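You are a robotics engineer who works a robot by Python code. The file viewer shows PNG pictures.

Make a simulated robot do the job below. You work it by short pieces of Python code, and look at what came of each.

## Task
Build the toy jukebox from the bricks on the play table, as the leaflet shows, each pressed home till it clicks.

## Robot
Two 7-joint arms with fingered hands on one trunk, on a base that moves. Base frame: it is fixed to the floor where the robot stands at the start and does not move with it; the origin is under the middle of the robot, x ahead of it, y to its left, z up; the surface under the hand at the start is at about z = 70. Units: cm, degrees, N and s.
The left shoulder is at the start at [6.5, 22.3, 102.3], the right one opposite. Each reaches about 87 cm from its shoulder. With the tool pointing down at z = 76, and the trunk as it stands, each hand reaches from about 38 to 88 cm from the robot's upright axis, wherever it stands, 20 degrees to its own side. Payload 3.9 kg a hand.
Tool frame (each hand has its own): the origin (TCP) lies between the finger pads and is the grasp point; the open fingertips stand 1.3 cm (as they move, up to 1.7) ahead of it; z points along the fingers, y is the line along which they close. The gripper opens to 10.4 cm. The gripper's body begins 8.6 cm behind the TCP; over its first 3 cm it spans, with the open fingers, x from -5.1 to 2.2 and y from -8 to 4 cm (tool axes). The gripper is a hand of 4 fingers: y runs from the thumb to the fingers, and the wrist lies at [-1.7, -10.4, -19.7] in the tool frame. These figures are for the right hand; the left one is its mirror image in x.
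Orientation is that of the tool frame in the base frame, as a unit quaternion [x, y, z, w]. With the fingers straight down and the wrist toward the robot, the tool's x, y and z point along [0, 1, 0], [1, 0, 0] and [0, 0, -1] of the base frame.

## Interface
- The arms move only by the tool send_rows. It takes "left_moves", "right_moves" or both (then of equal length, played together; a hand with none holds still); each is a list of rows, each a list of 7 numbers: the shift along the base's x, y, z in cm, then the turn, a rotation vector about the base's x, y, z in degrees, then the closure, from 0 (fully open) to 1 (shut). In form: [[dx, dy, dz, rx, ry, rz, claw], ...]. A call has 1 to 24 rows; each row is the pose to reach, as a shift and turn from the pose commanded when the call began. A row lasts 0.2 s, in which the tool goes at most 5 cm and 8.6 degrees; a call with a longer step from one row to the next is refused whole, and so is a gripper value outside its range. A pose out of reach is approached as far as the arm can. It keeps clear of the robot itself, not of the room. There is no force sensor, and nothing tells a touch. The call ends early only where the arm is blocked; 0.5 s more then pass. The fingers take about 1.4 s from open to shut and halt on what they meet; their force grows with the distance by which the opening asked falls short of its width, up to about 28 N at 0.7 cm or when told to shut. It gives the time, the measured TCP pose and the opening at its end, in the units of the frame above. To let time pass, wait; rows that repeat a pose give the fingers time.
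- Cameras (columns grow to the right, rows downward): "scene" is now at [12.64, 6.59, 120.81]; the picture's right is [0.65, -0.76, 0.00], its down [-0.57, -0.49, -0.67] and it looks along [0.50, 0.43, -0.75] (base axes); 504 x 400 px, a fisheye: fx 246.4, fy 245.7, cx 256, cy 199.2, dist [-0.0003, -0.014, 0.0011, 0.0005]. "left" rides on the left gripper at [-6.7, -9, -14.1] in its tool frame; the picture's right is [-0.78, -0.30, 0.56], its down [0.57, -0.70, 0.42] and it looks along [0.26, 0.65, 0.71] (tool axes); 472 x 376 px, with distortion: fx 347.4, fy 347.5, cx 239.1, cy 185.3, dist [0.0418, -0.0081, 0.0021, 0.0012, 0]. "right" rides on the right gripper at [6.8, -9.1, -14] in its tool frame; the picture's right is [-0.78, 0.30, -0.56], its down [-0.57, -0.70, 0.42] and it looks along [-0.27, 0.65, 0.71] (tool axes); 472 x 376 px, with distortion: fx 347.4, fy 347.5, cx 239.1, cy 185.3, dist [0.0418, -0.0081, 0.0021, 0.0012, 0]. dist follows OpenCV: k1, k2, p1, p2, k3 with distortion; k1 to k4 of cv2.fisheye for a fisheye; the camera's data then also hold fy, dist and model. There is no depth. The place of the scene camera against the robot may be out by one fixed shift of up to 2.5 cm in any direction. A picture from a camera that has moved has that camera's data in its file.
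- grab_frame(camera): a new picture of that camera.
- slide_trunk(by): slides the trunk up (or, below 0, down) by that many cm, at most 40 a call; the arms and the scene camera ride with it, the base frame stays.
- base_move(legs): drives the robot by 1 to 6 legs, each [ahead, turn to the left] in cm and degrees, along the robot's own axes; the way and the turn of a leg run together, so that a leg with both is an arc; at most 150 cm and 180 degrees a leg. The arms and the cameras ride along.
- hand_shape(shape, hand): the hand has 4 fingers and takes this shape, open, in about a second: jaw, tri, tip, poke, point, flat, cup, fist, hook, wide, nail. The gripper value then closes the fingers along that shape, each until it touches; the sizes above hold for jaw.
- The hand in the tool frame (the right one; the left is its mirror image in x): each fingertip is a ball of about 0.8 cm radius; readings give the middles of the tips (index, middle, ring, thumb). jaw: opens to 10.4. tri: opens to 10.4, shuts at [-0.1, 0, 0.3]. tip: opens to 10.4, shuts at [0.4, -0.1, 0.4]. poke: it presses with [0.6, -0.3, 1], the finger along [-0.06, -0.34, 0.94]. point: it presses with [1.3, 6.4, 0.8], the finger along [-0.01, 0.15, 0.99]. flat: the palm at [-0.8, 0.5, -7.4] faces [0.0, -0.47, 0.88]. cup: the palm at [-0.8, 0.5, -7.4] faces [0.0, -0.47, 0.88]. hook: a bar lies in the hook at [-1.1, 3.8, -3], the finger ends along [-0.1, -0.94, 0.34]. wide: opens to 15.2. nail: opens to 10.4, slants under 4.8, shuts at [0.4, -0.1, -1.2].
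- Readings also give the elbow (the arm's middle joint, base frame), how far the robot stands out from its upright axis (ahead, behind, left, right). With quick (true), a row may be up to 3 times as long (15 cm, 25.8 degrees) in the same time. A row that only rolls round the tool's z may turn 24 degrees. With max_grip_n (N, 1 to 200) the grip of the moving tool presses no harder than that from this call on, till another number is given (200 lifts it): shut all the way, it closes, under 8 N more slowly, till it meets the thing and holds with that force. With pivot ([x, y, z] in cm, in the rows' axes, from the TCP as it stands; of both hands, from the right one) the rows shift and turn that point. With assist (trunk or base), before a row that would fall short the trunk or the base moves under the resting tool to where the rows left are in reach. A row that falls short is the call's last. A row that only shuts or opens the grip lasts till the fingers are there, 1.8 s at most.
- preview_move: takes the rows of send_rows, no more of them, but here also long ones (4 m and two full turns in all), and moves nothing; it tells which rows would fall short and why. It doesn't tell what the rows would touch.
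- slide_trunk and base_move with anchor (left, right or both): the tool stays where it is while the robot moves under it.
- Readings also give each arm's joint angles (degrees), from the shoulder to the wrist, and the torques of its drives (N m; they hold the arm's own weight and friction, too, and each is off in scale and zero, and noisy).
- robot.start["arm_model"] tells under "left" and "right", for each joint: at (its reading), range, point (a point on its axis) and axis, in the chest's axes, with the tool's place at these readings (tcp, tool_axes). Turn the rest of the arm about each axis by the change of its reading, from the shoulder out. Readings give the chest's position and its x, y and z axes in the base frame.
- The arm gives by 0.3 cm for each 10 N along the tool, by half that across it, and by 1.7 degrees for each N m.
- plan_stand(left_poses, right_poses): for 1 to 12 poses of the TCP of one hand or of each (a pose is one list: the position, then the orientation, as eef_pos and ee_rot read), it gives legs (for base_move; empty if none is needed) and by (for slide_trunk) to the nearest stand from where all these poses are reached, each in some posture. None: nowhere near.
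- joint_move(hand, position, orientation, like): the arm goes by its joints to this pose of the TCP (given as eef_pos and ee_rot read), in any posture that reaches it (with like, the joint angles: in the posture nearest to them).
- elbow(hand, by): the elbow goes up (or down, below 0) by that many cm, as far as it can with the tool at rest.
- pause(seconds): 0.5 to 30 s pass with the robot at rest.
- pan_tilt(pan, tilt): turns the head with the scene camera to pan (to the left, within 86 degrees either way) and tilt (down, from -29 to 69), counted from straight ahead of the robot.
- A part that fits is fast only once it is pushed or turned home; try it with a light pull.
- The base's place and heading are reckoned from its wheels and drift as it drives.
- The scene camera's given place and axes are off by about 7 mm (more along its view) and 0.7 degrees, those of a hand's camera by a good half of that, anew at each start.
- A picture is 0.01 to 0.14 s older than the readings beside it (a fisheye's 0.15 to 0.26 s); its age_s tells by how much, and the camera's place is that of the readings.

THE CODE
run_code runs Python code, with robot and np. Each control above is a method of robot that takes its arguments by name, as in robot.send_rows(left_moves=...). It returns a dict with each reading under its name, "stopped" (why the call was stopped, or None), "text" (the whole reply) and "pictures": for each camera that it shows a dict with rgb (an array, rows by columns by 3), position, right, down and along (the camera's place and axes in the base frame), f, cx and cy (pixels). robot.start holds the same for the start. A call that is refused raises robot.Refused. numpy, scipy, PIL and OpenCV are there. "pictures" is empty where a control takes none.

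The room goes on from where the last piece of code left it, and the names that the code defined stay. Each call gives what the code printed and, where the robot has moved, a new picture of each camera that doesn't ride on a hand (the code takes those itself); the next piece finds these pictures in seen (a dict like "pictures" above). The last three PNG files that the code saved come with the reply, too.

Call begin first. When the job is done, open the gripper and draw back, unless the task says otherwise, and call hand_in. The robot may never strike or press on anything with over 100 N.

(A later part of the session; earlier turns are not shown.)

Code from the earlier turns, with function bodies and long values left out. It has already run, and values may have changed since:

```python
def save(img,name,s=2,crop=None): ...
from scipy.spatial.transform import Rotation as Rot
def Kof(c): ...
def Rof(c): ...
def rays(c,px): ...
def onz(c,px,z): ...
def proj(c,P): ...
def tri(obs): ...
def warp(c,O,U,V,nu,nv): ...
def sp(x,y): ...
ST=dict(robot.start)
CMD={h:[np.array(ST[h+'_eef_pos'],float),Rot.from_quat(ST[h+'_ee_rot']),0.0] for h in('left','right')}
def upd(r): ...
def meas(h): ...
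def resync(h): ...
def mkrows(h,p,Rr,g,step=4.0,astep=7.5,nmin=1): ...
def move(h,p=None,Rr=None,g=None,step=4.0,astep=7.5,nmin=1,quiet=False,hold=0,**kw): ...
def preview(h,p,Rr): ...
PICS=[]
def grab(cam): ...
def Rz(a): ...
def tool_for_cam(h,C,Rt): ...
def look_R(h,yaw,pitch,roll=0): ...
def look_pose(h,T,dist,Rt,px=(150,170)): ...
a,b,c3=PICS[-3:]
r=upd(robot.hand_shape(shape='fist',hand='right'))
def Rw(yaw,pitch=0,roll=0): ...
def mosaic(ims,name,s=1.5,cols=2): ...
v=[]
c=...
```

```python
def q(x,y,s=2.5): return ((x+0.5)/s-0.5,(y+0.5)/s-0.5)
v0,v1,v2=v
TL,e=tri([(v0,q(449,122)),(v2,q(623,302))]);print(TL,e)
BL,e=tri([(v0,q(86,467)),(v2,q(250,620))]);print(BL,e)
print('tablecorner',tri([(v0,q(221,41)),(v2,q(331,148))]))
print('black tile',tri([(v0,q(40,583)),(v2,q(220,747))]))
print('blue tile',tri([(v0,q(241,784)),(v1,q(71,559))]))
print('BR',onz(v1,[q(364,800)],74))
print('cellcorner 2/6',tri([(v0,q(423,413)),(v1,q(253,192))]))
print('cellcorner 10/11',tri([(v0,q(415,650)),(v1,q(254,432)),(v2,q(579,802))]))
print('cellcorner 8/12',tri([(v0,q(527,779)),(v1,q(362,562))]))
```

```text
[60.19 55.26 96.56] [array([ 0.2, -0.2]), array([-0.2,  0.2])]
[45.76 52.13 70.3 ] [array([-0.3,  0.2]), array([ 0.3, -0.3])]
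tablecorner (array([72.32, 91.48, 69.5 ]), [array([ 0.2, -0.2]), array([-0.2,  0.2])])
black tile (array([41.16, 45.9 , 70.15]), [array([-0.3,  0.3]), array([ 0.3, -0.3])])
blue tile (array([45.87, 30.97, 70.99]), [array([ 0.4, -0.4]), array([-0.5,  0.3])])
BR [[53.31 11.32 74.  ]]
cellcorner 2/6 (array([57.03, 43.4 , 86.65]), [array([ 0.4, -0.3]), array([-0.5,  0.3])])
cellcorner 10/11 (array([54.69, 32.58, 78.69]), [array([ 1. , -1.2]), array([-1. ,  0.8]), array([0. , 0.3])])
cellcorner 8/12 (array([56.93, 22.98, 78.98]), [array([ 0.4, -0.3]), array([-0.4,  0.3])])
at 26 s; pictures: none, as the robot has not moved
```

```python
BR=onz(v1,[q(364,800)],70.3)[0];print(BR,np.linalg.norm(BR-BL))
U=(BR-BL)/np.linalg.norm(BR-BL);V=(TL-BL);V-=U*(V@U);V/=np.linalg.norm(V);N=np.cross(U,V);print(U,V,N,np.degrees(np.arctan2(U[0],-U[1])))
cells={}
for i in range(12):
    cells[i+1]=(0.7+10.15*(i%4+0.5),0.7+8.55*(2-i//4+0.5))
def cellpose(k,dist=21,yaw=25,pitch=15,px=(120,150)):
    T=BL+U*cells[k][0]+V*cells[k][1]; Rt=Rw(yaw,pitch)
    p,dw=look_pose('right',T,dist,Rt,px); return p,Rt,dw
box=np.array([[x,y,z] for x in(-5.1,2.9) for y in(-5.2,4.2) for z in(-12.9,-1)])
for k in cells:
    p,Rt,dw=cellpose(k,25,20,15)
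    B=p+Rt.apply(box)
    print(k,p,dw@N,((B-BL)@N).min(),B[:,2].min(),preview('right',p,Rt)[:100].replace('\n',' '))
```

```text
[55.08 11.26 70.3 ] 41.91100754569055
[ 0.22 -0.97 -0.  ] [0.48 0.11 0.87] [-0.85 -0.19  0.49] 12.84877659724795
1 [53.97 38.7  93.94] -0.971897354918741 4.37598400017656 93.56388464686509 every row is in reach right fingertips at the last pose, as now bent (base frame): [[52.0, 38.8, 99.
2 [56.23 28.81 93.94] -0.971897354918741 4.375984000176555 93.56379587590132 every row is in reach right fingertips at the last pose, as now bent (base frame): [[54.2, 28.9, 99.
3 [58.49 18.91 93.94] -0.971897354918741 4.375984000176567 93.56370710493756 every row is in reach right fingertips at the last pose, as now bent (base frame): [[56.5, 19.0, 99.
4 [60.75  9.01 93.94] -0.971897354918741 4.3759840001765635 93.56361833397379 every row is in reach right fingertips at the last pose, as now bent (base frame): [[58.8, 9.1, 99.2
5 [49.89 37.77 86.49] -0.971897354918741 4.3759840001765635 86.11076319002476 every row is in reach right fingertips at the last pose, as now bent (base frame): [[47.9, 37.8, 91.
6 [52.15 27.87 86.49] -0.971897354918741 4.375984000176558 86.11067441906098 every row is in reach right fingertips at the last pose, as now bent (base frame): [[50.2, 27.9, 91.
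7 [54.4  17.98 86.49] -0.971897354918741 4.375984000176567 86.11058564809723 every row is in reach right fingertips at the last pose, as now bent (base frame): [[52.4, 18.0, 91.
8 [56.66  8.08 86.49] -0.971897354918741 4.375984000176567 86.11049687713346 every row is in reach right fingertips at the last pose, as now bent (base frame): [[54.7, 8.1, 91.7
9 [45.8  36.84 79.04] -0.971897354918741 4.37598400017656 78.65764173318442 every row is in reach right fingertips at the last pose, as now bent (base frame): [[43.8, 36.9, 84.
10 [48.06 26.94 79.04] -0.971897354918741 4.375984000176556 78.65755296222065 every row is in reach right fingertips at the last pose, as now bent (base frame): [[46.1, 27.0, 84.
11 [50.32 17.05 79.04] -0.971897354918741 4.375984000176562 78.65746419125689 every row is in reach right fingertips at the last pose, as now bent (base frame): [[48.3, 17.1, 84.
12 [52.58  7.15 79.04] -0.971897354918741 4.375984000176565 78.65737542029312 every row is in reach right fingertips at the last pose, as now bent (base frame): [[50.6, 7.2, 84.3
at 26 s; pictures: scene
```

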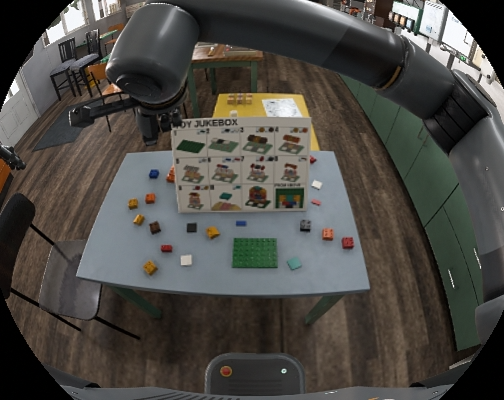

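```python
move('right',[42,38,100],Rw(20,15))
LV={}
for k in[1,2,3,4,8,7,6,5,9,10,11,12]:
    p,Rt,dw=cellpose(k,23.5,20,15)
    if not move('right',p,Rt,quiet=True): break
    LV[k]=grab('right')
move('right',CMD['right'][0]+N*8)
def cellimg(c,k,s=70,w=11,h=9.6):
    O=BL+U*(cells[k][0]-w/2)+V*(cells[k][1]+h/2)
    im=warp(c,O,U/s,-V/s,int(w*s),int(h*s)).astype(float)
    wv=np.percentile(im.reshape(-1,3),80,axis=0)
    return np.clip(im/wv*235,0,255).astype(np.uint8)
for j in range(3): mosaic([cellimg(LV[k],k) for k in range(4*j+1,4*j+5)],f'c{j}.png',1)
```

```text
right at [ 42.12  37.95 100.16] err [ 0.12 -0.05  0.16] rot err [-0.38  0.08  0.24] open 0.03 t 27.8
right at [46.91  5.93 82.17] err [ 0.07 -0.14  0.16] rot err [-0.2   0.11  0.1 ] open 0.03 t 43.7
at 44 s; pictures: scene, c0.png, c1.png, c2.png
```

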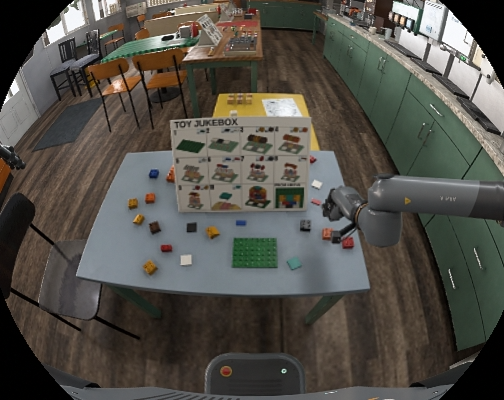

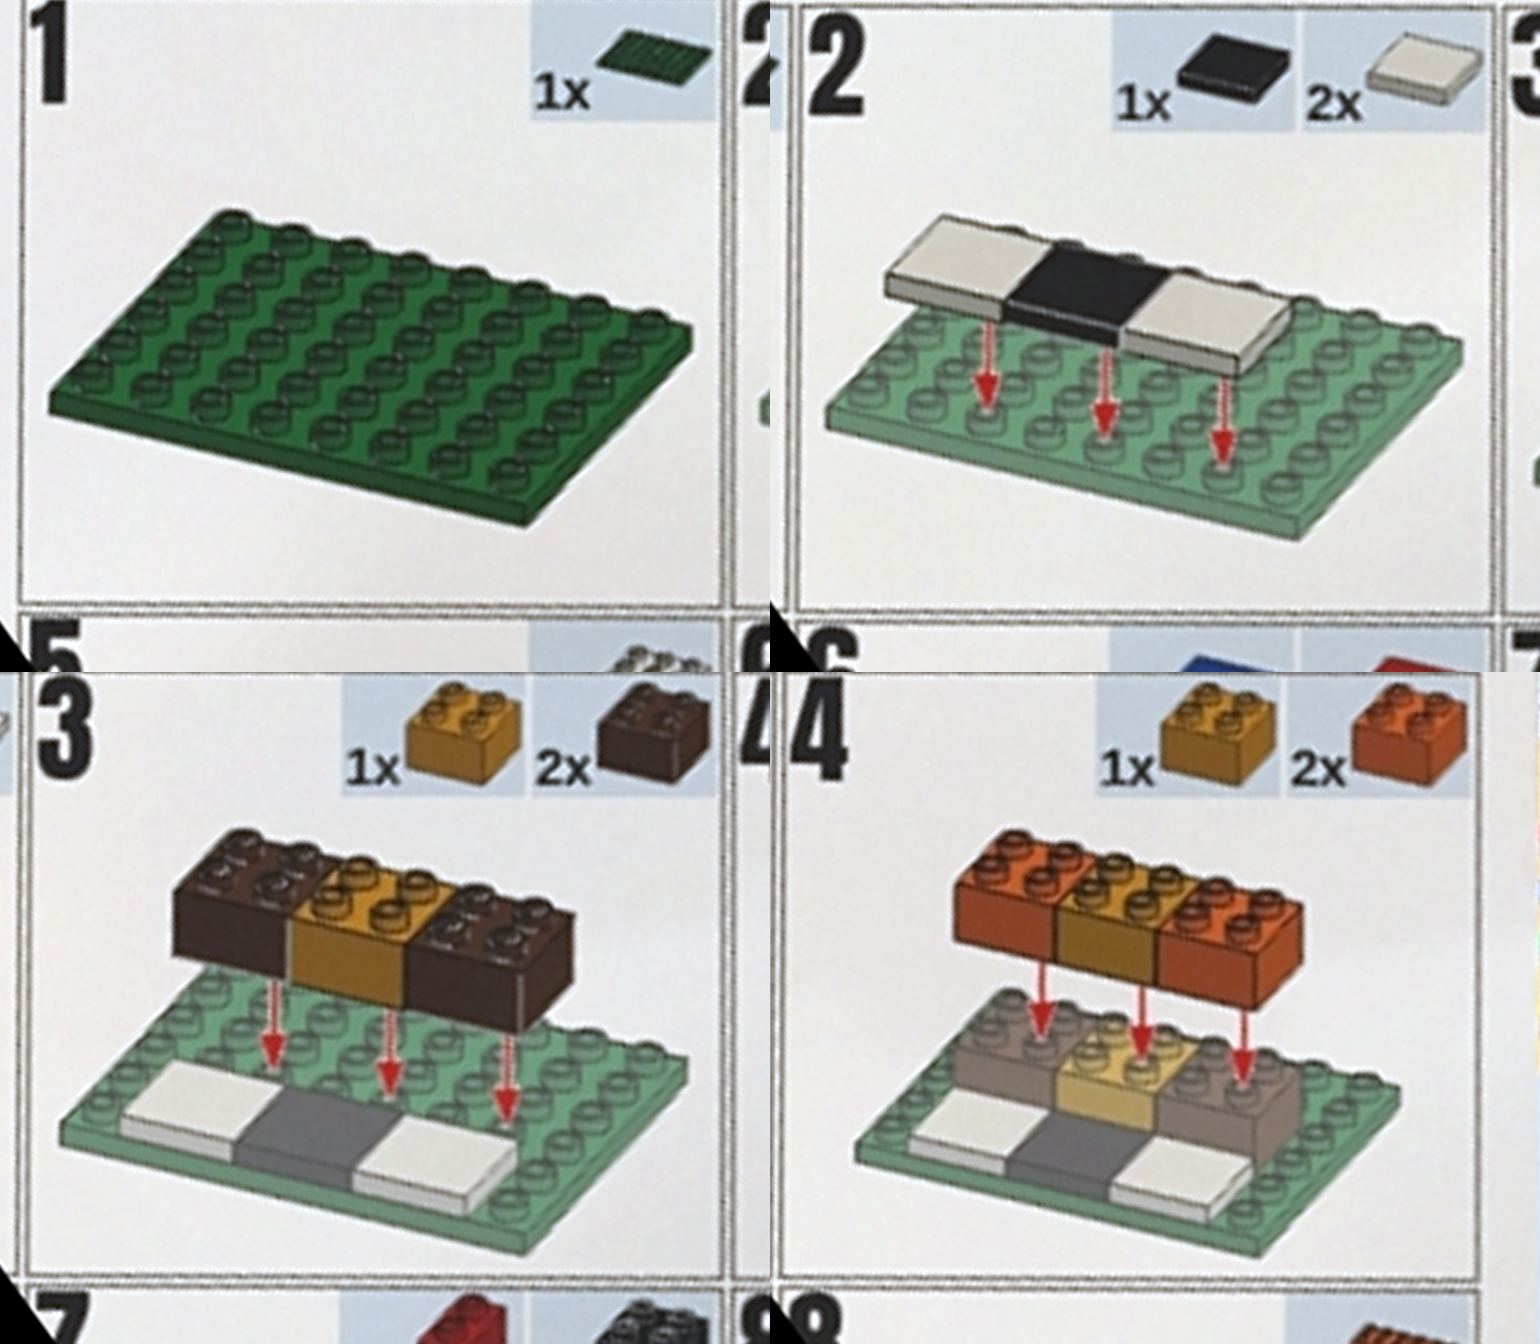

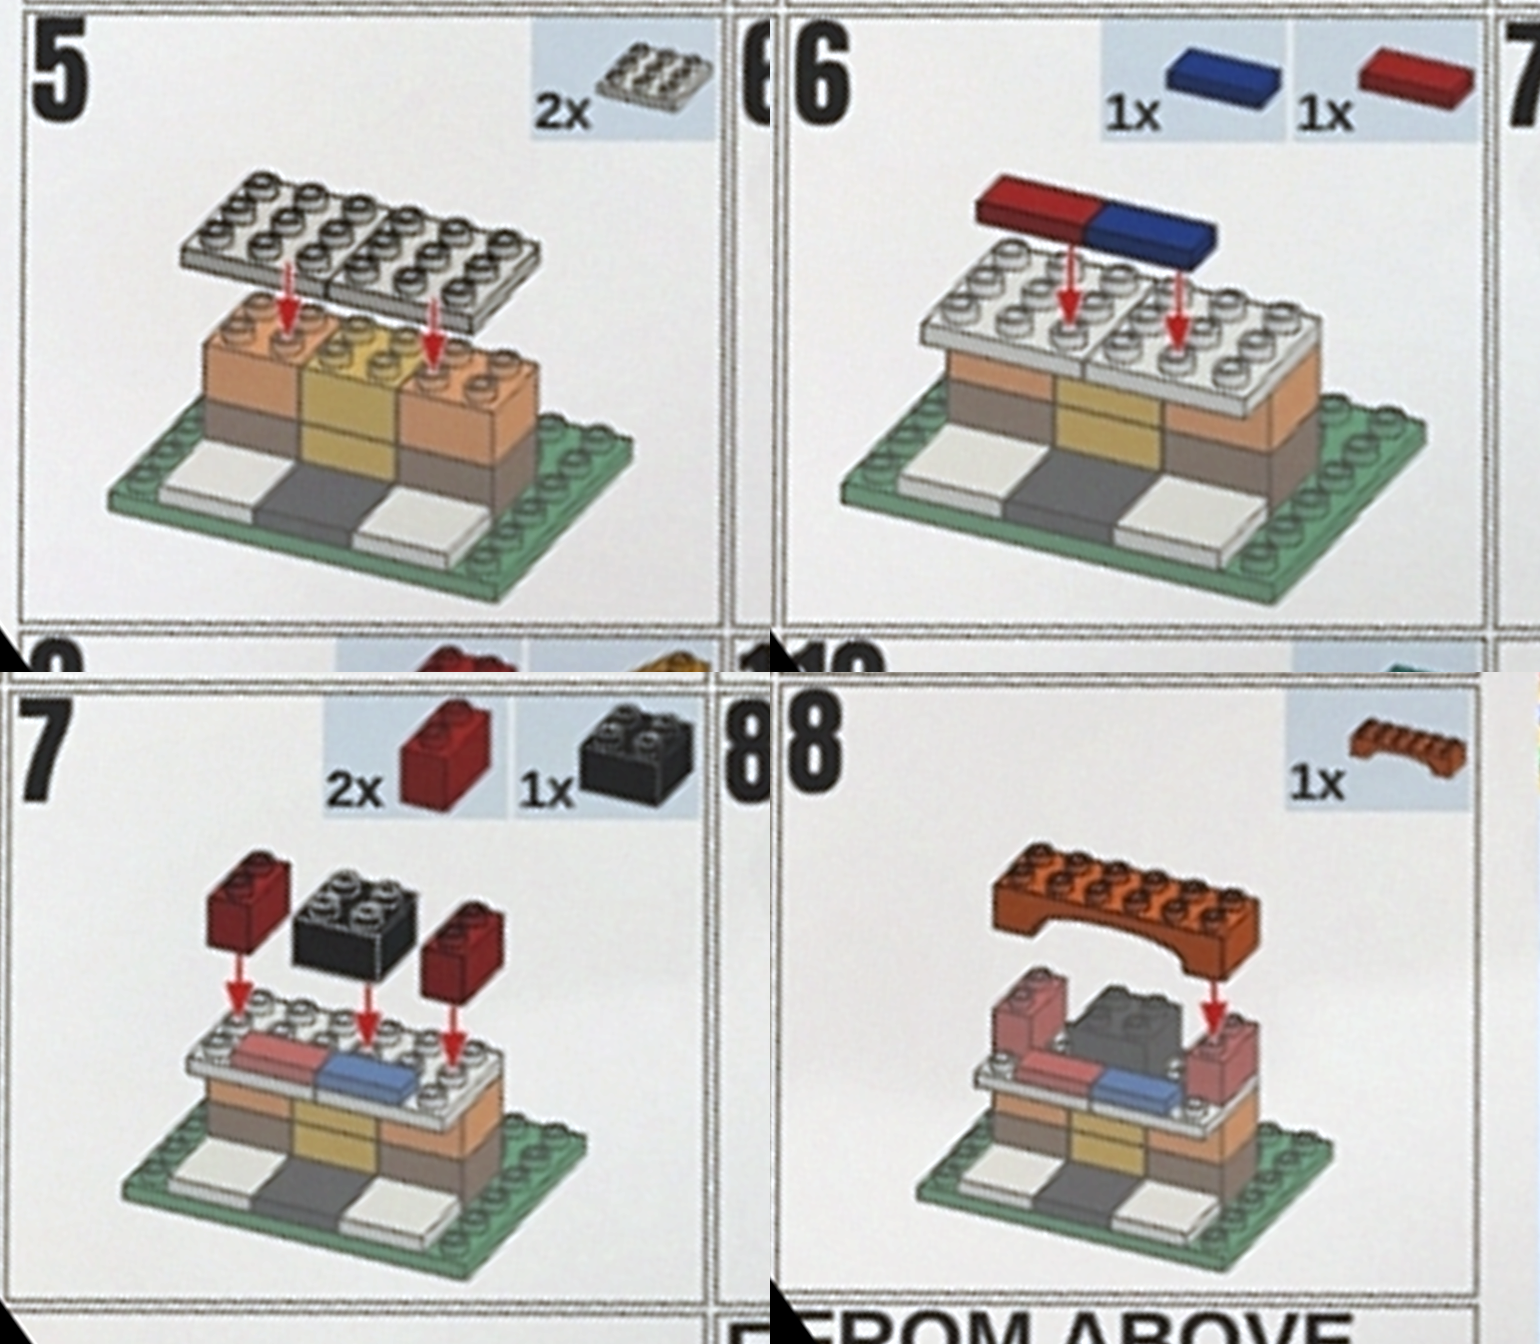

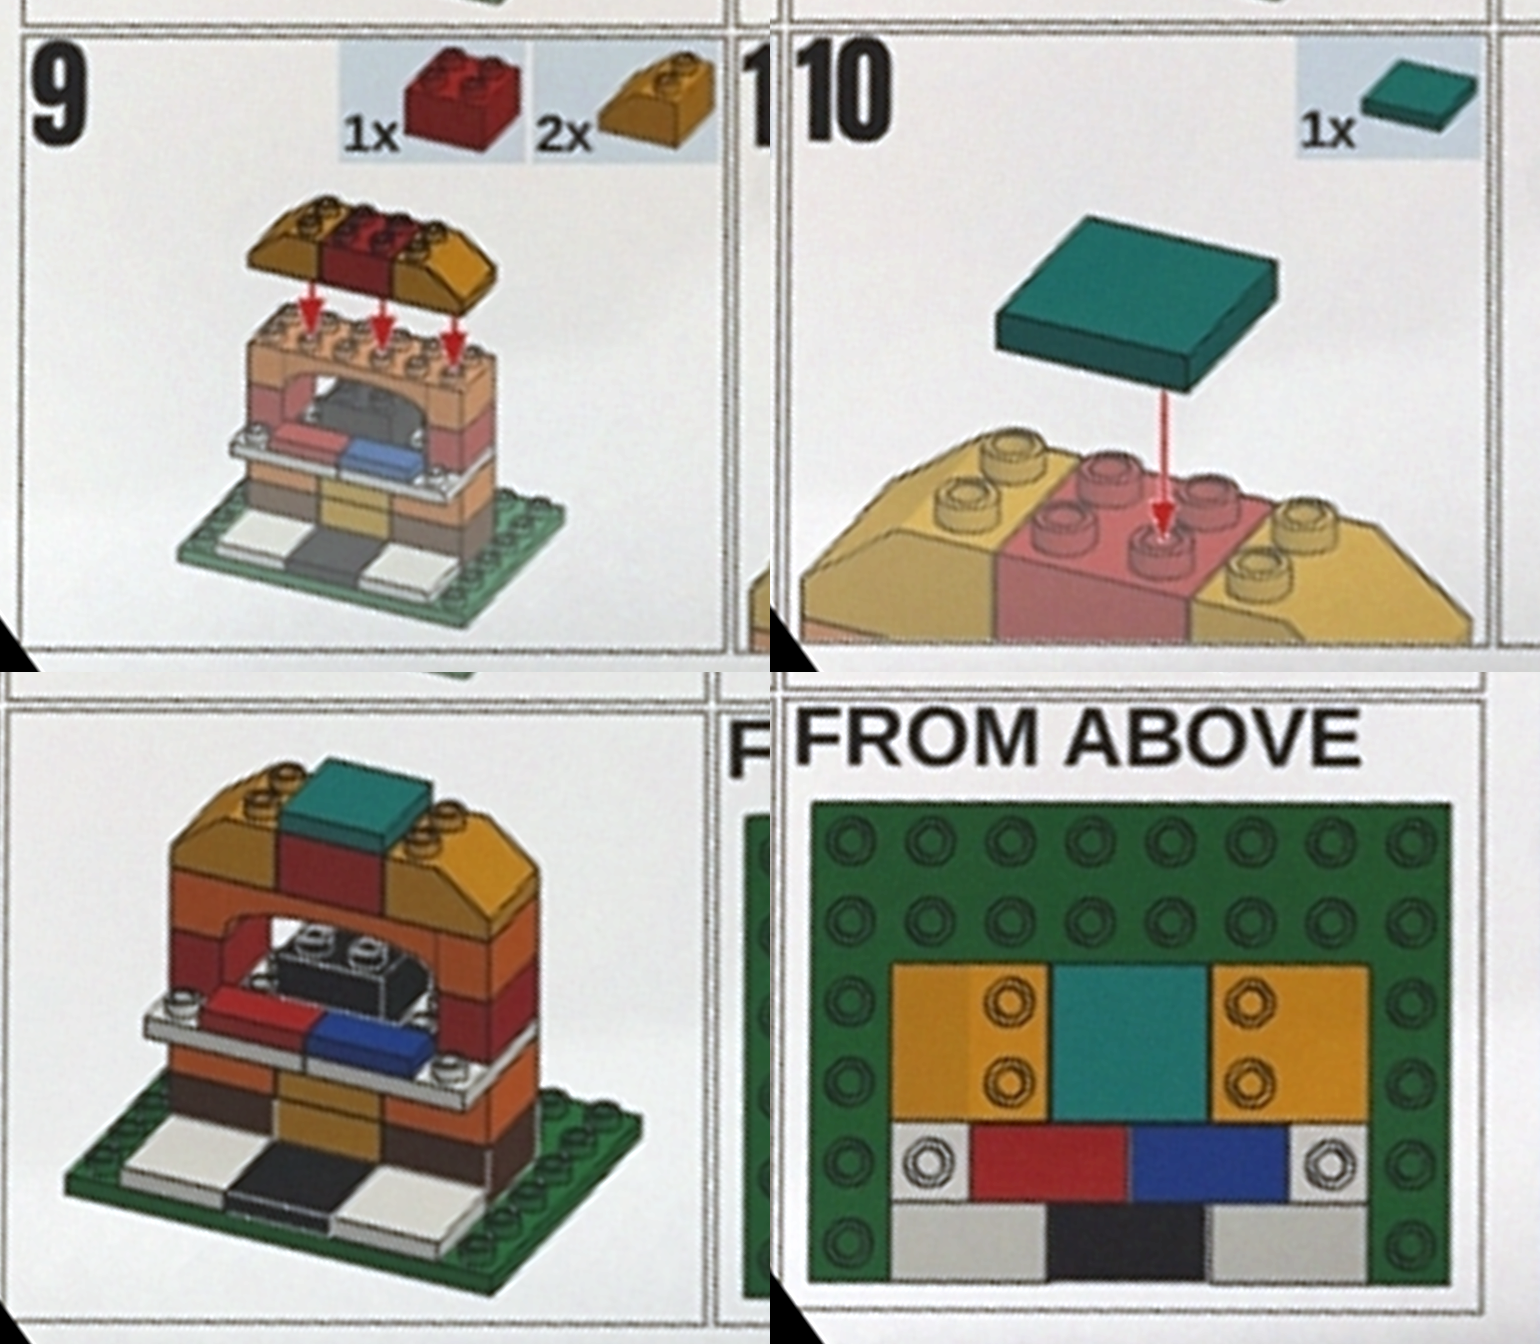

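```python
HD=12.6
def TW(d,l,z): # table frame (depth, lateral from robot axis) -> base
    return np.array([-10.0,15.2,0])+Rz(HD).apply([d,l,z])
def WT(p): return Rz(-HD).apply(np.array(p)-np.array([-10.0,15.2,0]))
print(WT(BL),WT(BR),WT(TL),WT([72.3,91.5,70]))
move('right',[50,-3,105],Rw(30,0))
for p,Rt in[(TW(84,-25,106),Rw(HD+70,-5)),(TW(86,-10,108),Rw(HD+70,-10)),(TW(80,-15,108),Rw(HD+50,-20))]:
    print(p,preview('right',p,Rt)[:300])
```

```text
[62.47 23.87 70.3 ] [ 62.66 -18.04  70.3 ] [77.24 23.78 96.56] [96.96 56.51 70.  ]
right at [ 49.58  -1.95 102.1 ] err [-0.42  1.05 -2.9 ] rot err [ 0.76 -1.89 -1.34] open 0.03 t 45.9
[ 77.43   9.13 106.  ] right hand would fall short: row 1 (row 1: joint 7 at its end (1 is at the shoulder); short by 29.8 cm and 52.0 degrees; no clear posture reaches the last pose from here; it does with the base 20.0 cm ahead and 0.0 to the left; with assist the robot looks for a place from which the rows are in reach
[ 76.11  24.2  108.  ] right hand would fall short: row 1 (row 1: joint 7 at its end (1 is at the shoulder); short by 35.5 cm and 51.0 degrees; no clear posture reaches the last pose from here; it does with the base 20.0 cm ahead and 0.0 to the left; with assist the robot looks for a place from which the rows are in reach
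[ 71.35  18.01 108.  ] right hand would fall short: row 1 (row 1: joint 7 at its end (1 is at the shoulder); short by 27.0 cm and 36.0 degrees; no clear posture reaches the last pose from here; it does with the base 20.0 cm ahead and 0.0 to the left; with assist the robot looks for a place from which the rows are in reach
at 46 s; pictures: scene
```

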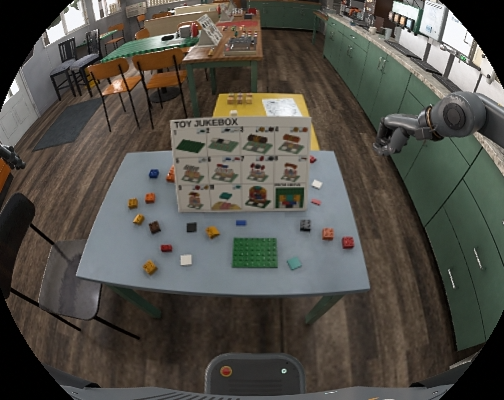

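```python
print(ST['text'])
r=upd(robot.pause(seconds=0.5)); print(r['text'])
```

```text
time: 45.9
left_eef_pos: [16.4, 71.79, 112.43]
left_ee_rot: [0.63, 0.776, 0.001, 0.0]
left_opening: 10.38
left_shape: jaw
left_fingertips: [[-1.21, 5.89, 0.3], [1.11, 6.02, 0.44], [3.54, 6.03, 0.02], [0.03, -6.01, 0.15]]
left_joint angles: [-14.5, 61.4, 55.7, 127.6, 79.6, -100.9, 10.6]
left_joint torques: [4.08, 11.59, 5.2, 0.43, -0.57, 0.79, -0.07]
left_elbow: [-17.3, 63.52, 106.58]
right_eef_pos: [49.58, -1.95, 102.1]
right_ee_rot: [0.51, 0.86, 0.014, 0.011]
right_opening: 0.03
right_shape: fist
right_fingertips: [[0.83, -0.5, -5.52], [-1.16, -0.68, -5.64], [-3.01, -0.86, -6.22], [2.14, 1.53, -1.83]]
right_joint angles: [83.3, 101.3, -87.8, 107.8, -81.0, 40.5, -172.5]
right_joint torques: [12.54, 3.75, 8.38, -2.83, 0.81, -0.86, 0.08]
right_elbow: [14.17, -30.04, 127.42]
right hand out of reach, approached as far as the arm can: row 7 (row 7: joint 7 at its end (1 is at the shoulder); short by 3.1 cm and 2.0 degrees)
right joints allow a turn about the tool's z of: [350.0, 0.0]
trunk travel left (down, up): [-63.3, 30.7]
robot x, y, heading: [-10.01, 15.22, 12.1]
stands out: [59.7, 24.1, 55.5, 56.4]
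chest position: [-10.33, 15.09, 118.1]
chest axes: [[0.9785, 0.2064, -0.0001], [-0.2064, 0.9785, 0.0001], [0.0001, -0.0001, 1.0]]
head pan, tilt: [0.0, 50.1]
time: 46.5
left_eef_pos: [16.4, 71.8, 112.43]
left_ee_rot: [0.63, 0.776, 0.001, 0.0]
left_opening: 10.38
left_shape: jaw
left_fingertips: [[-1.21, 5.89, 0.3], [1.11, 6.02, 0.44], [3.54, 6.03, 0.02], [0.03, -6.01, 0.15]]
left_joint angles: [-14.5, 61.4, 55.7, 127.6, 79.6, -100.9, 10.6]
left_joint torques: [4.1, 11.84, 5.12, 0.38, -0.57, 0.78, -0.07]
left_elbow: [-17.3, 63.52, 106.58]
right_eef_pos: [49.57, -1.93, 102.1]
right_ee_rot: [0.51, 0.86, 0.014, 0.011]
right_opening: 0.03
right_shape: fist
right_fingertips: [[0.83, -0.5, -5.52], [-1.16, -0.68, -5.64], [-3.01, -0.86, -6.22], [2.14, 1.53, -1.83]]
right_joint angles: [83.3, 101.3, -87.8, 107.8, -81.0, 40.5, -172.5]
right_joint torques: [12.31, 4.04, 8.97, -3.12, 0.86, -0.84, 0.11]
right_elbow: [14.17, -30.04, 127.42]
trunk travel left (down, up): [-63.3, 30.7]
robot x, y, heading: [-10.01, 15.22, 12.1]
stands out: [59.7, 24.1, 55.5, 56.4]
chest position: [-10.33, 15.1, 118.1]
chest axes: [[0.9785, 0.2064, -0.0001], [-0.2064, 0.9785, 0.0], [0.0001, 0.0, 1.0]]
head pan, tilt: [0.0, 50.1]
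at 46 s; pictures: scene
```

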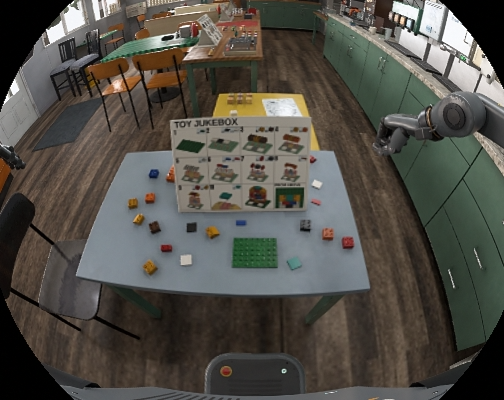

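```python
from scipy.optimize import least_squares
AM=robot.start['arm_model']
def rod(a,t):
    K=np.array([[0,-a[2],a[1]],[a[2],0,-a[0]],[-a[1],a[0],0]]); return np.eye(3)+np.sin(t)*K+(1-np.cos(t))*K@K
def fk_chest(h,qd):
    m=AM[h];Rm=np.eye(3);t=np.zeros(3);pts=[]
    for i in range(7):
        a=np.array(m['axis'][i]);a=a/np.linalg.norm(a);p=np.array(m['point'][i])
        pts.append(Rm@p+t)
        Ri=rod(a,np.radians(qd[i]-m['at'][i])); t=t+Rm@(p-Ri@p); Rm=Rm@Ri
    return Rm@np.array(m['tcp'])+t,Rm@np.array(m['tool_axes']).T,np.array(pts)
def chest(): return np.array(ST['chest position']),np.array(ST['chest axes']).T
def fk(h,qd,ch=None):
    c,A=ch or chest(); p,Rm,pts=fk_chest(h,qd); return c+A@p,A@Rm,c+pts@A.T
def ik(h,p,Rr,q0,ch=None,w=0.002):
    rg=np.array(AM[h]['range']);Rt=Rr.as_matrix();q0=np.clip(q0,rg[:,0]+2.1,rg[:,1]-2.1)
    def f(qq):
        pp,Rm,_=fk(h,qq,ch); return np.r_[pp-p,np.degrees(Rot.from_matrix(Rm@Rt.T).as_rotvec())*0.5,w*(qq-q0)]
    s=least_squares(f,q0,bounds=(rg[:,0]+2,rg[:,1]-2),max_nfev=60)
    return s.x,np.linalg.norm(s.fun[:6]),np.minimum(s.x-rg[:,0],rg[:,1]-s.x).min()
for h in AM: print(fk(h,ST[h+'_joint angles'])[0],ST[h+'_eef_pos'])
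rng=np.random.default_rng(0)
def allik(h,p,Rr,ch=None,n=25):
    rg=np.array(AM[h]['range']);out=[]
    for i in range(n):
        qq,e,mg=ik(h,p,Rr,rng.uniform(rg[:,0]*0.8+rg[:,1]*.2,rg[:,0]*.2+rg[:,1]*0.8),ch)
        if e<0.1: out.append((mg,qq,WT(fk(h,qq,ch)[2][3])))
    out.sort(key=lambda x:-x[0]); return out
for zc in(118,105):
    ch=(np.array([-10.3,15.1,zc]),chest()[1])
    print('chest',zc)
    for mg,qq,el in allik('right',TW(47,0,74),Rw(HD),ch): print(round(mg),qq.round(),el.round())
```

```text
[ 16.47  71.68 112.65] [16.4, 71.8, 112.43]
[ 49.52  -1.91 102.25] [49.57, -1.93, 102.1]
chest 118
37 [ 22.  25. -66. 104.  -6. -78.  75.] [ 19. -32.  93.]
37 [ 22.  25. -66. 104.  -6. -78.  75.] [ 19. -32.  93.]
37 [ 38.  34. -81. 107.   4. -77.  91.] [ 25. -34.  99.]
36 [ 43.  35. -86. 108.   7. -76.  96.] [ 27. -34. 101.]
36 [ 43.  35. -86. 108.   7. -76.  96.] [ 27. -34. 101.]
35 [ 57.  37. -99. 109.  14. -72. 108.] [ 31. -34. 106.]
34 [  7.  11. -51. 101. -18. -75.  56.] [ 12. -25.  90.]
27 [  1.   4. -46. 100. -24. -72.  49.] [  9. -22.  89.]
27 [  1.   4. -46. 100. -24. -72.  48.] [  9. -22.  89.]
24 [ -0.   1. -44.  99. -25. -72.  46.] [  8. -21.  89.]
22 [  84.   30. -108.   99. -142.   61.  -69.] [ 37. -27. 117.]
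21 [  82.   31. -106.   99. -143.   62.  -71.] [ 37. -28. 116.]
18 [ -4.  -5. -41.  98. -30. -69.  40.] [  7. -18.  89.]
13 [ -8. -10. -38.  98. -33. -67.  35.] [  5. -15.  90.]
12 [  64.   36.  -88.  101. -152.   70.  -86.] [ 34. -32. 109.]
6 [-12. -17. -34.  97. -37. -63.  29.] [  4. -12.  91.]
2 [  45.   35.  -69.  103. -162.   75. -101.] [ 29. -34. 102.]
2 [-14. -21. -32.  96. -40. -61.  26.] [  3. -11.  92.]
chest 105
33 [ 104.   39. -108.  111. -124.   61.  -72.] [ 36. -28. 115.]
29 [ 115.   33. -118.  110. -119.   53.  -65.] [ 35. -24. 120.]
21 [ 44.  37. -71. 123.  16. -92.  85.] [ 28. -35.  89.]
20 [ 47.  39. -73. 124.  18. -91.  88.] [ 29. -36.  90.]
20 [ 35.  31. -63. 122.   9. -95.  76.] [ 25. -33.  85.]
20 [ 13.   7. -47. 116. -14. -95.  48.] [ 15. -24.  77.]
19 [ 14.   9. -48. 116. -13. -96.  50.] [ 16. -24.  77.]
19 [ 16.  11. -49. 117. -11. -96.  52.] [ 17. -25.  78.]
19 [ 59.  43. -83. 125.  24. -87.  97.] [ 31. -36.  96.]
19 [ 27.  24. -57. 120.   2. -96.  67.] [ 22. -31.  82.]
19 [ 27.  23. -57. 120.   1. -96.  67.] [ 22. -31.  81.]
18 [ 63.  45. -87. 126.  27. -85. 101.] [ 32. -36.  98.]
18 [ 23.  20. -54. 119.  -2. -97.  62.] [ 20. -29.  80.]
18 [ 69.  46. -91. 126.  29. -82. 105.] [ 33. -36. 100.]
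18 [ 71.  46. -93. 126.  30. -81. 106.] [ 33. -36. 101.]
18 [ 74.  46. -96. 126.  31. -80. 108.] [ 34. -35. 102.]
13 [  2. -10. -41. 113. -29. -90.  31.] [ 10. -15.  77.]
4 [ -4. -19. -38. 111. -36. -85.  24.] [  7. -11.  78.]
2 [ -5. -21. -38. 111. -37. -84.  22.] [  7. -10.  79.]
2 [   3.   -7.  -23.  122.  162.   92. -164.] [ 11. -18.  77.]
2 [ -5. -21. -38. 111. -37. -84.  22.] [  7. -10.  79.]
at 46 s; pictures: none, as the robot has not moved
```

```python
def short(r): return ('out of reach' in r['text']) or bool(r['stopped'])
def move(h,p=None,Rr=None,g=None,step=4.0,astep=7.5,nmin=1,quiet=False,hold=0,**kw):
    p=CMD[h][0].copy() if p is None else np.array(p,float)
    Rr=CMD[h][1] if Rr is None else Rr
    g=CMD[h][2] if g is None else g
    while True:
        dp,rv,n=mkrows(h,p,Rr,g,step,astep,nmin)
        m=min(n,24-hold)
        rows=[list(dp*(i+1)/n)+list(rv*(i+1)/n)+[g] for i in range(m)]
        rows=[[float(x) for x in r] for r in rows]
        if m==n: rows+= [rows[-1]]*hold
        r=upd(robot.send_rows(**{h+'_moves':rows},**kw))
        CMD[h][0]=CMD[h][0]+dp*m/n; CMD[h][1]=Rot.from_rotvec(np.radians(rv*m/n))*CMD[h][1]; CMD[h][2]=g
        if short(r):
            print('STOPPED',r['stopped']); print([l for l in r['text'].split('\n') if ':' not in l[:24] or 'reach' in l], ST[h+'_joint angles']); resync(h); return False
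        if m==n: break
        nmin=1
    pm,Rm=meas(h)
    if not quiet: print(h,'at',WT(pm),'err',pm-p,'rot err',np.degrees((Rm*Rr.inv()).as_rotvec()),'open',ST[h+'_opening'],'q',np.round(ST[h+'_joint angles']),'t',ST['time'])
    return True
def jmove(h,p,Rr,like):
    r=upd(robot.joint_move(hand=h,position=[float(x) for x in p],orientation=[float(x) for x in Rr.as_quat()],like=[float(x) for x in like]))
    CMD[h][0]=np.array(p,float);CMD[h][1]=Rr
    print(r['stopped'],h,WT(meas(h)[0]),'err',meas(h)[0]-p,ST[h+'_joint angles']); return r
resync('right')
p=TW(52,-32,102);Rt=Rw(HD+10)
qq,e,mg=ik('right',p,Rt,np.array([43,35,-86,108,7,-76,96.]));print(qq,e,mg)
r=jmove('right',p,Rt,qq)
for p,Rt in[(TW(72,-34,98),Rw(HD+60,0)),(TW(78,-30,98),Rw(HD+70,0)),(TW(80,-25,102),Rw(HD+70,0)),(TW(80,-15,106),Rw(HD+50,-10))]:
    print(ik('right',p,Rt,qq),preview('right',p,Rt)[:200])
```

```text
[ 11.4   59.09   2.31 128.13  56.13 -85.68  25.02] 0.002080582304283048 15.865147886100317
None right [ 51.96 -32.11 101.93] err [-0.02 -0.11 -0.07] [11.4, 58.9, 2.2, 128.2, 55.8, -86.0, 25.2]
(array([ 67.99,  37.37, -14.01,  34.95,  71.78, -87.4 , -62.18]), np.float64(0.01134305444860007), np.float64(27.599595022956947)) every row is in reach
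right fingertips at the last pose, as now bent (base frame): [[66.8, -2.5, 103.5], [68.5, -3.3, 103.6], [70.3, -4.0, 104.2], [66.2, -0.1, 99.8]]
(array([ 79.26,  34.1 , -37.1 ,  20.66,  90.88, -79.75, -72.96]), np.float64(4.528110812352732), np.float64(18.655158455769804)) right hand would fall short: row 1 (row 1: the arm is stretched; short by 4.3 cm and 10.0 degrees; no clear posture reaches the last pose from here; it does with the base 20.0 cm ahead and 0.0 to the 
(array([ 83.8 ,  31.09, -38.9 ,  20.66,  90.9 , -78.89, -67.66]), np.float64(5.153203373399498), np.float64(18.66460102399531)) right hand would fall short: row 1 (row 1: the arm is stretched; short by 5.1 cm and 11.0 degrees; no clear posture reaches the last pose from here; it does with the base 20.0 cm ahead and 0.0 to the 
(array([ 92.66,  22.73, -56.86,  20.8 ,  90.58, -73.28, -35.42]), np.float64(3.4948335665901036), np.float64(18.802341448783714)) right hand would fall short: row 1 (row 1: the arm is stretched; short by 4.1 cm and 5.0 degrees; no clear posture reaches the last pose from here; it does with the base 10.0 cm ahead and 0.0 to the l
at 51 s; pictures: scene
```

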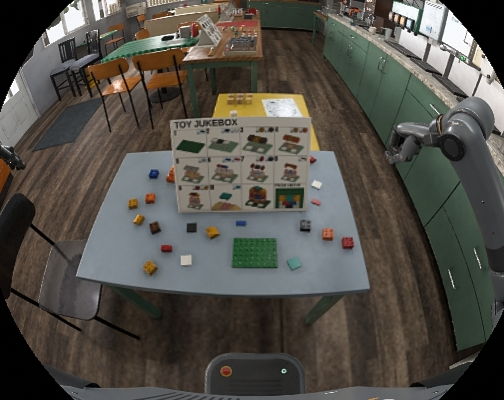

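```python
v=[]
for p,Rt in[(TW(72,-34,98),Rw(HD+60,0)),(TW(78,-30,98),Rw(HD+35,0))]:
    print(preview('right',p,Rt)[:100])
    if move('right',p,Rt): v.append(grab('right'))
for i,c in enumerate(v): save(c['rgb'],f'v{i}.png',2.5); print(c['id'])
```

```text
every row is in reach
right fingertips at the last pose, as now bent (base frame): [[66.8, -2.5, 103
right at [ 71.75 -33.97  97.9 ] err [-0.25 -0.03 -0.1 ] rot err [ 0.1  -0.13  0.04] open 0.03 q [ 67.  40. -22.  38.  80. -85. -61.] t 52.7
every row is in reach
right fingertips at the last pose, as now bent (base frame): [[71.7, 3.1, 103.
right at [ 77.92 -29.96  98.01] err [-0.09  0.02  0.01] rot err [-0.32  0.12 -0.05] open 0.03 q [ 72.  33. -26.  32.  68. -70. -35.] t 54.0
19
20
at 54 s; pictures: scene, v0.png, v1.png
```

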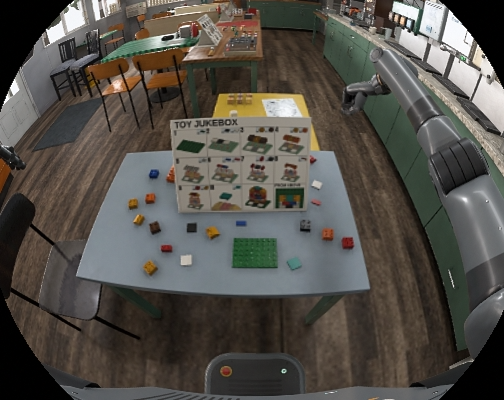

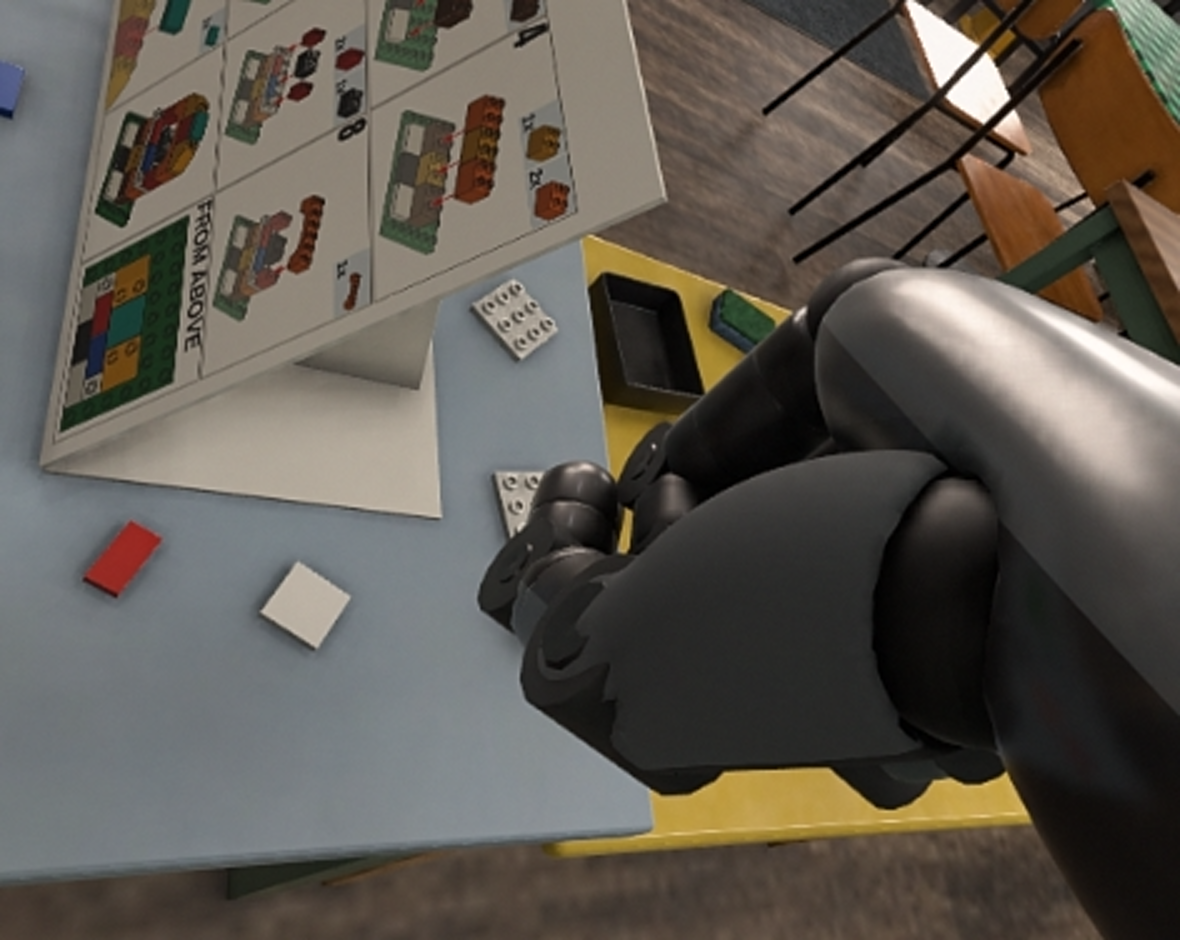

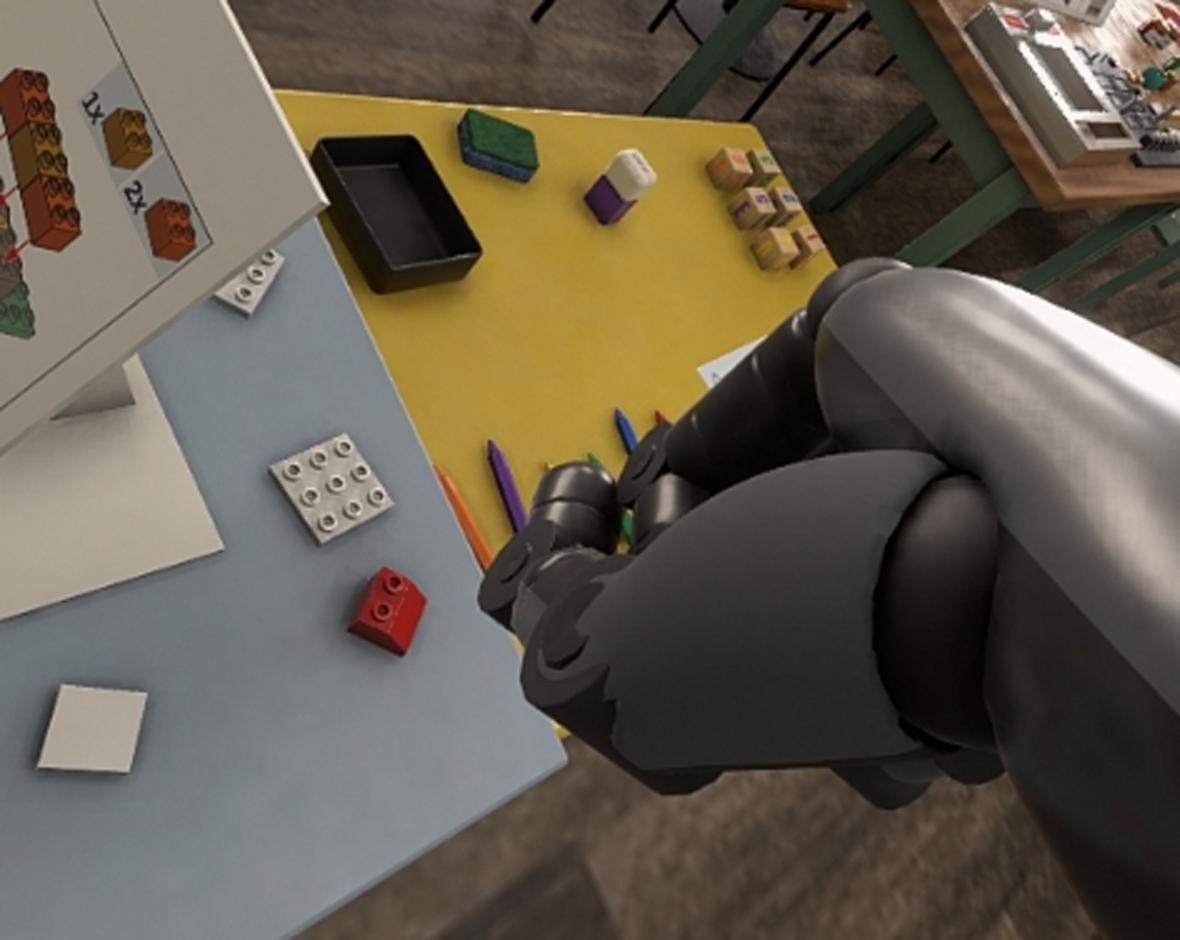

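```python
v0,v1=v
print('plate A',WT(onz(v0,[q(515,319)],70.7)[0]),'plate B',WT(onz(v1,[q(333,487)],70.7)[0]),'slope',WT(onz(v1,[q(388,608)],71)[0]))
print('stand corner',WT(onz(v0,[q(441,517)],70)[0]),WT(onz(v0,[q(419,388)],70)[0]),'table edge',WT(onz(v0,[q(652,827),q(583,238)],70)))
print('TR',WT(tri([(v0,q(665,201)),(v1,q(327,204))])[0]), 'white tile',WT(tri([(v0,q(305,605)),(v1,q(93,729))])[0]))
move('right',TW(52,-32,100),Rw(HD+10))
resync('left')
r=upd(robot.hand_shape(shape='fist',hand='left'))
vl=[]
for p,Rt in[(TW(55,45,104),Rw(HD-15,0)),(TW(68,42,100),Rw(HD-50,0)),(TW(76,38,100),Rw(HD-35,0))]:
    t=preview('left',p,Rt);print(t[:200])
    if t.startswith('every') and move('left',p,Rt,g=1): vl.append(grab('left'))
for i,c in enumerate(vl): save(c['rgb'],f'v{i}.png',2.5); print(c['id'])
```

```text
plate A [88.34 -3.23 70.7 ] plate B [ 88.19 -16.96  70.7 ] slope [ 87.92 -24.08  71.  ]
stand corner [ 82.31 -18.42  70.  ] [81.32 -9.96 70.  ] table edge [[ 94.28 -35.82  70.  ]
 [ 95.97   7.24  70.  ]]
TR [ 78.49 -17.67  95.79] white tile [ 74.71 -23.8   69.39]
right at [ 52.1  -32.    99.87] err [ 0.1   0.03 -0.13] rot err [-0.1   0.06 -0.01] open 0.03 q [ 10.  52.   2. 128.  50. -88.  22.] t 56.1
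every row is in reach
left fingertips at the last pose, as now bent (base frame): [[33.0, 70.4, 109.4], [33.0, 72.3, 109.3], [32.8, 74.2, 110.0], [35.6, 68.8, 106.2]]
left at [ 54.97  44.98 104.06] err [-0.03 -0.02  0.06] rot err [ 0.17  0.32 -0.03] open 0.03 q [  8.  72.  13. 107.  76. -78.   2.] t 59.2
every row is in reach
left fingertips at the last pose, as now bent (base frame): [[46.1, 70.7, 105.7], [47.1, 72.4, 105.8], [48.0, 74.1, 106.3], [47.0, 68.4, 102.1]]
left at [ 67.87  41.96 100.17] err [-0.12 -0.07  0.17] rot err [ 0.    0.   -0.24] open 0.03 q [ 54.  55. -16.  56.  84. -86. -50.] t 60.7
every row is in reach
left fingertips at the last pose, as now bent (base frame): [[54.9, 68.4, 105.7], [55.5, 70.2, 105.8], [55.9, 72.1, 106.3], [56.4, 66.4, 102.1]]
left at [ 75.85  37.84 100.15] err [-0.11 -0.18  0.15] rot err [-0.1  -0.06 -0.03] open 0.03 q [ 70.  43. -24.  33.  73. -74. -41.] t 61.9
21
22
23
at 62 s; pictures: scene, v0.png, v1.png, v2.png
```

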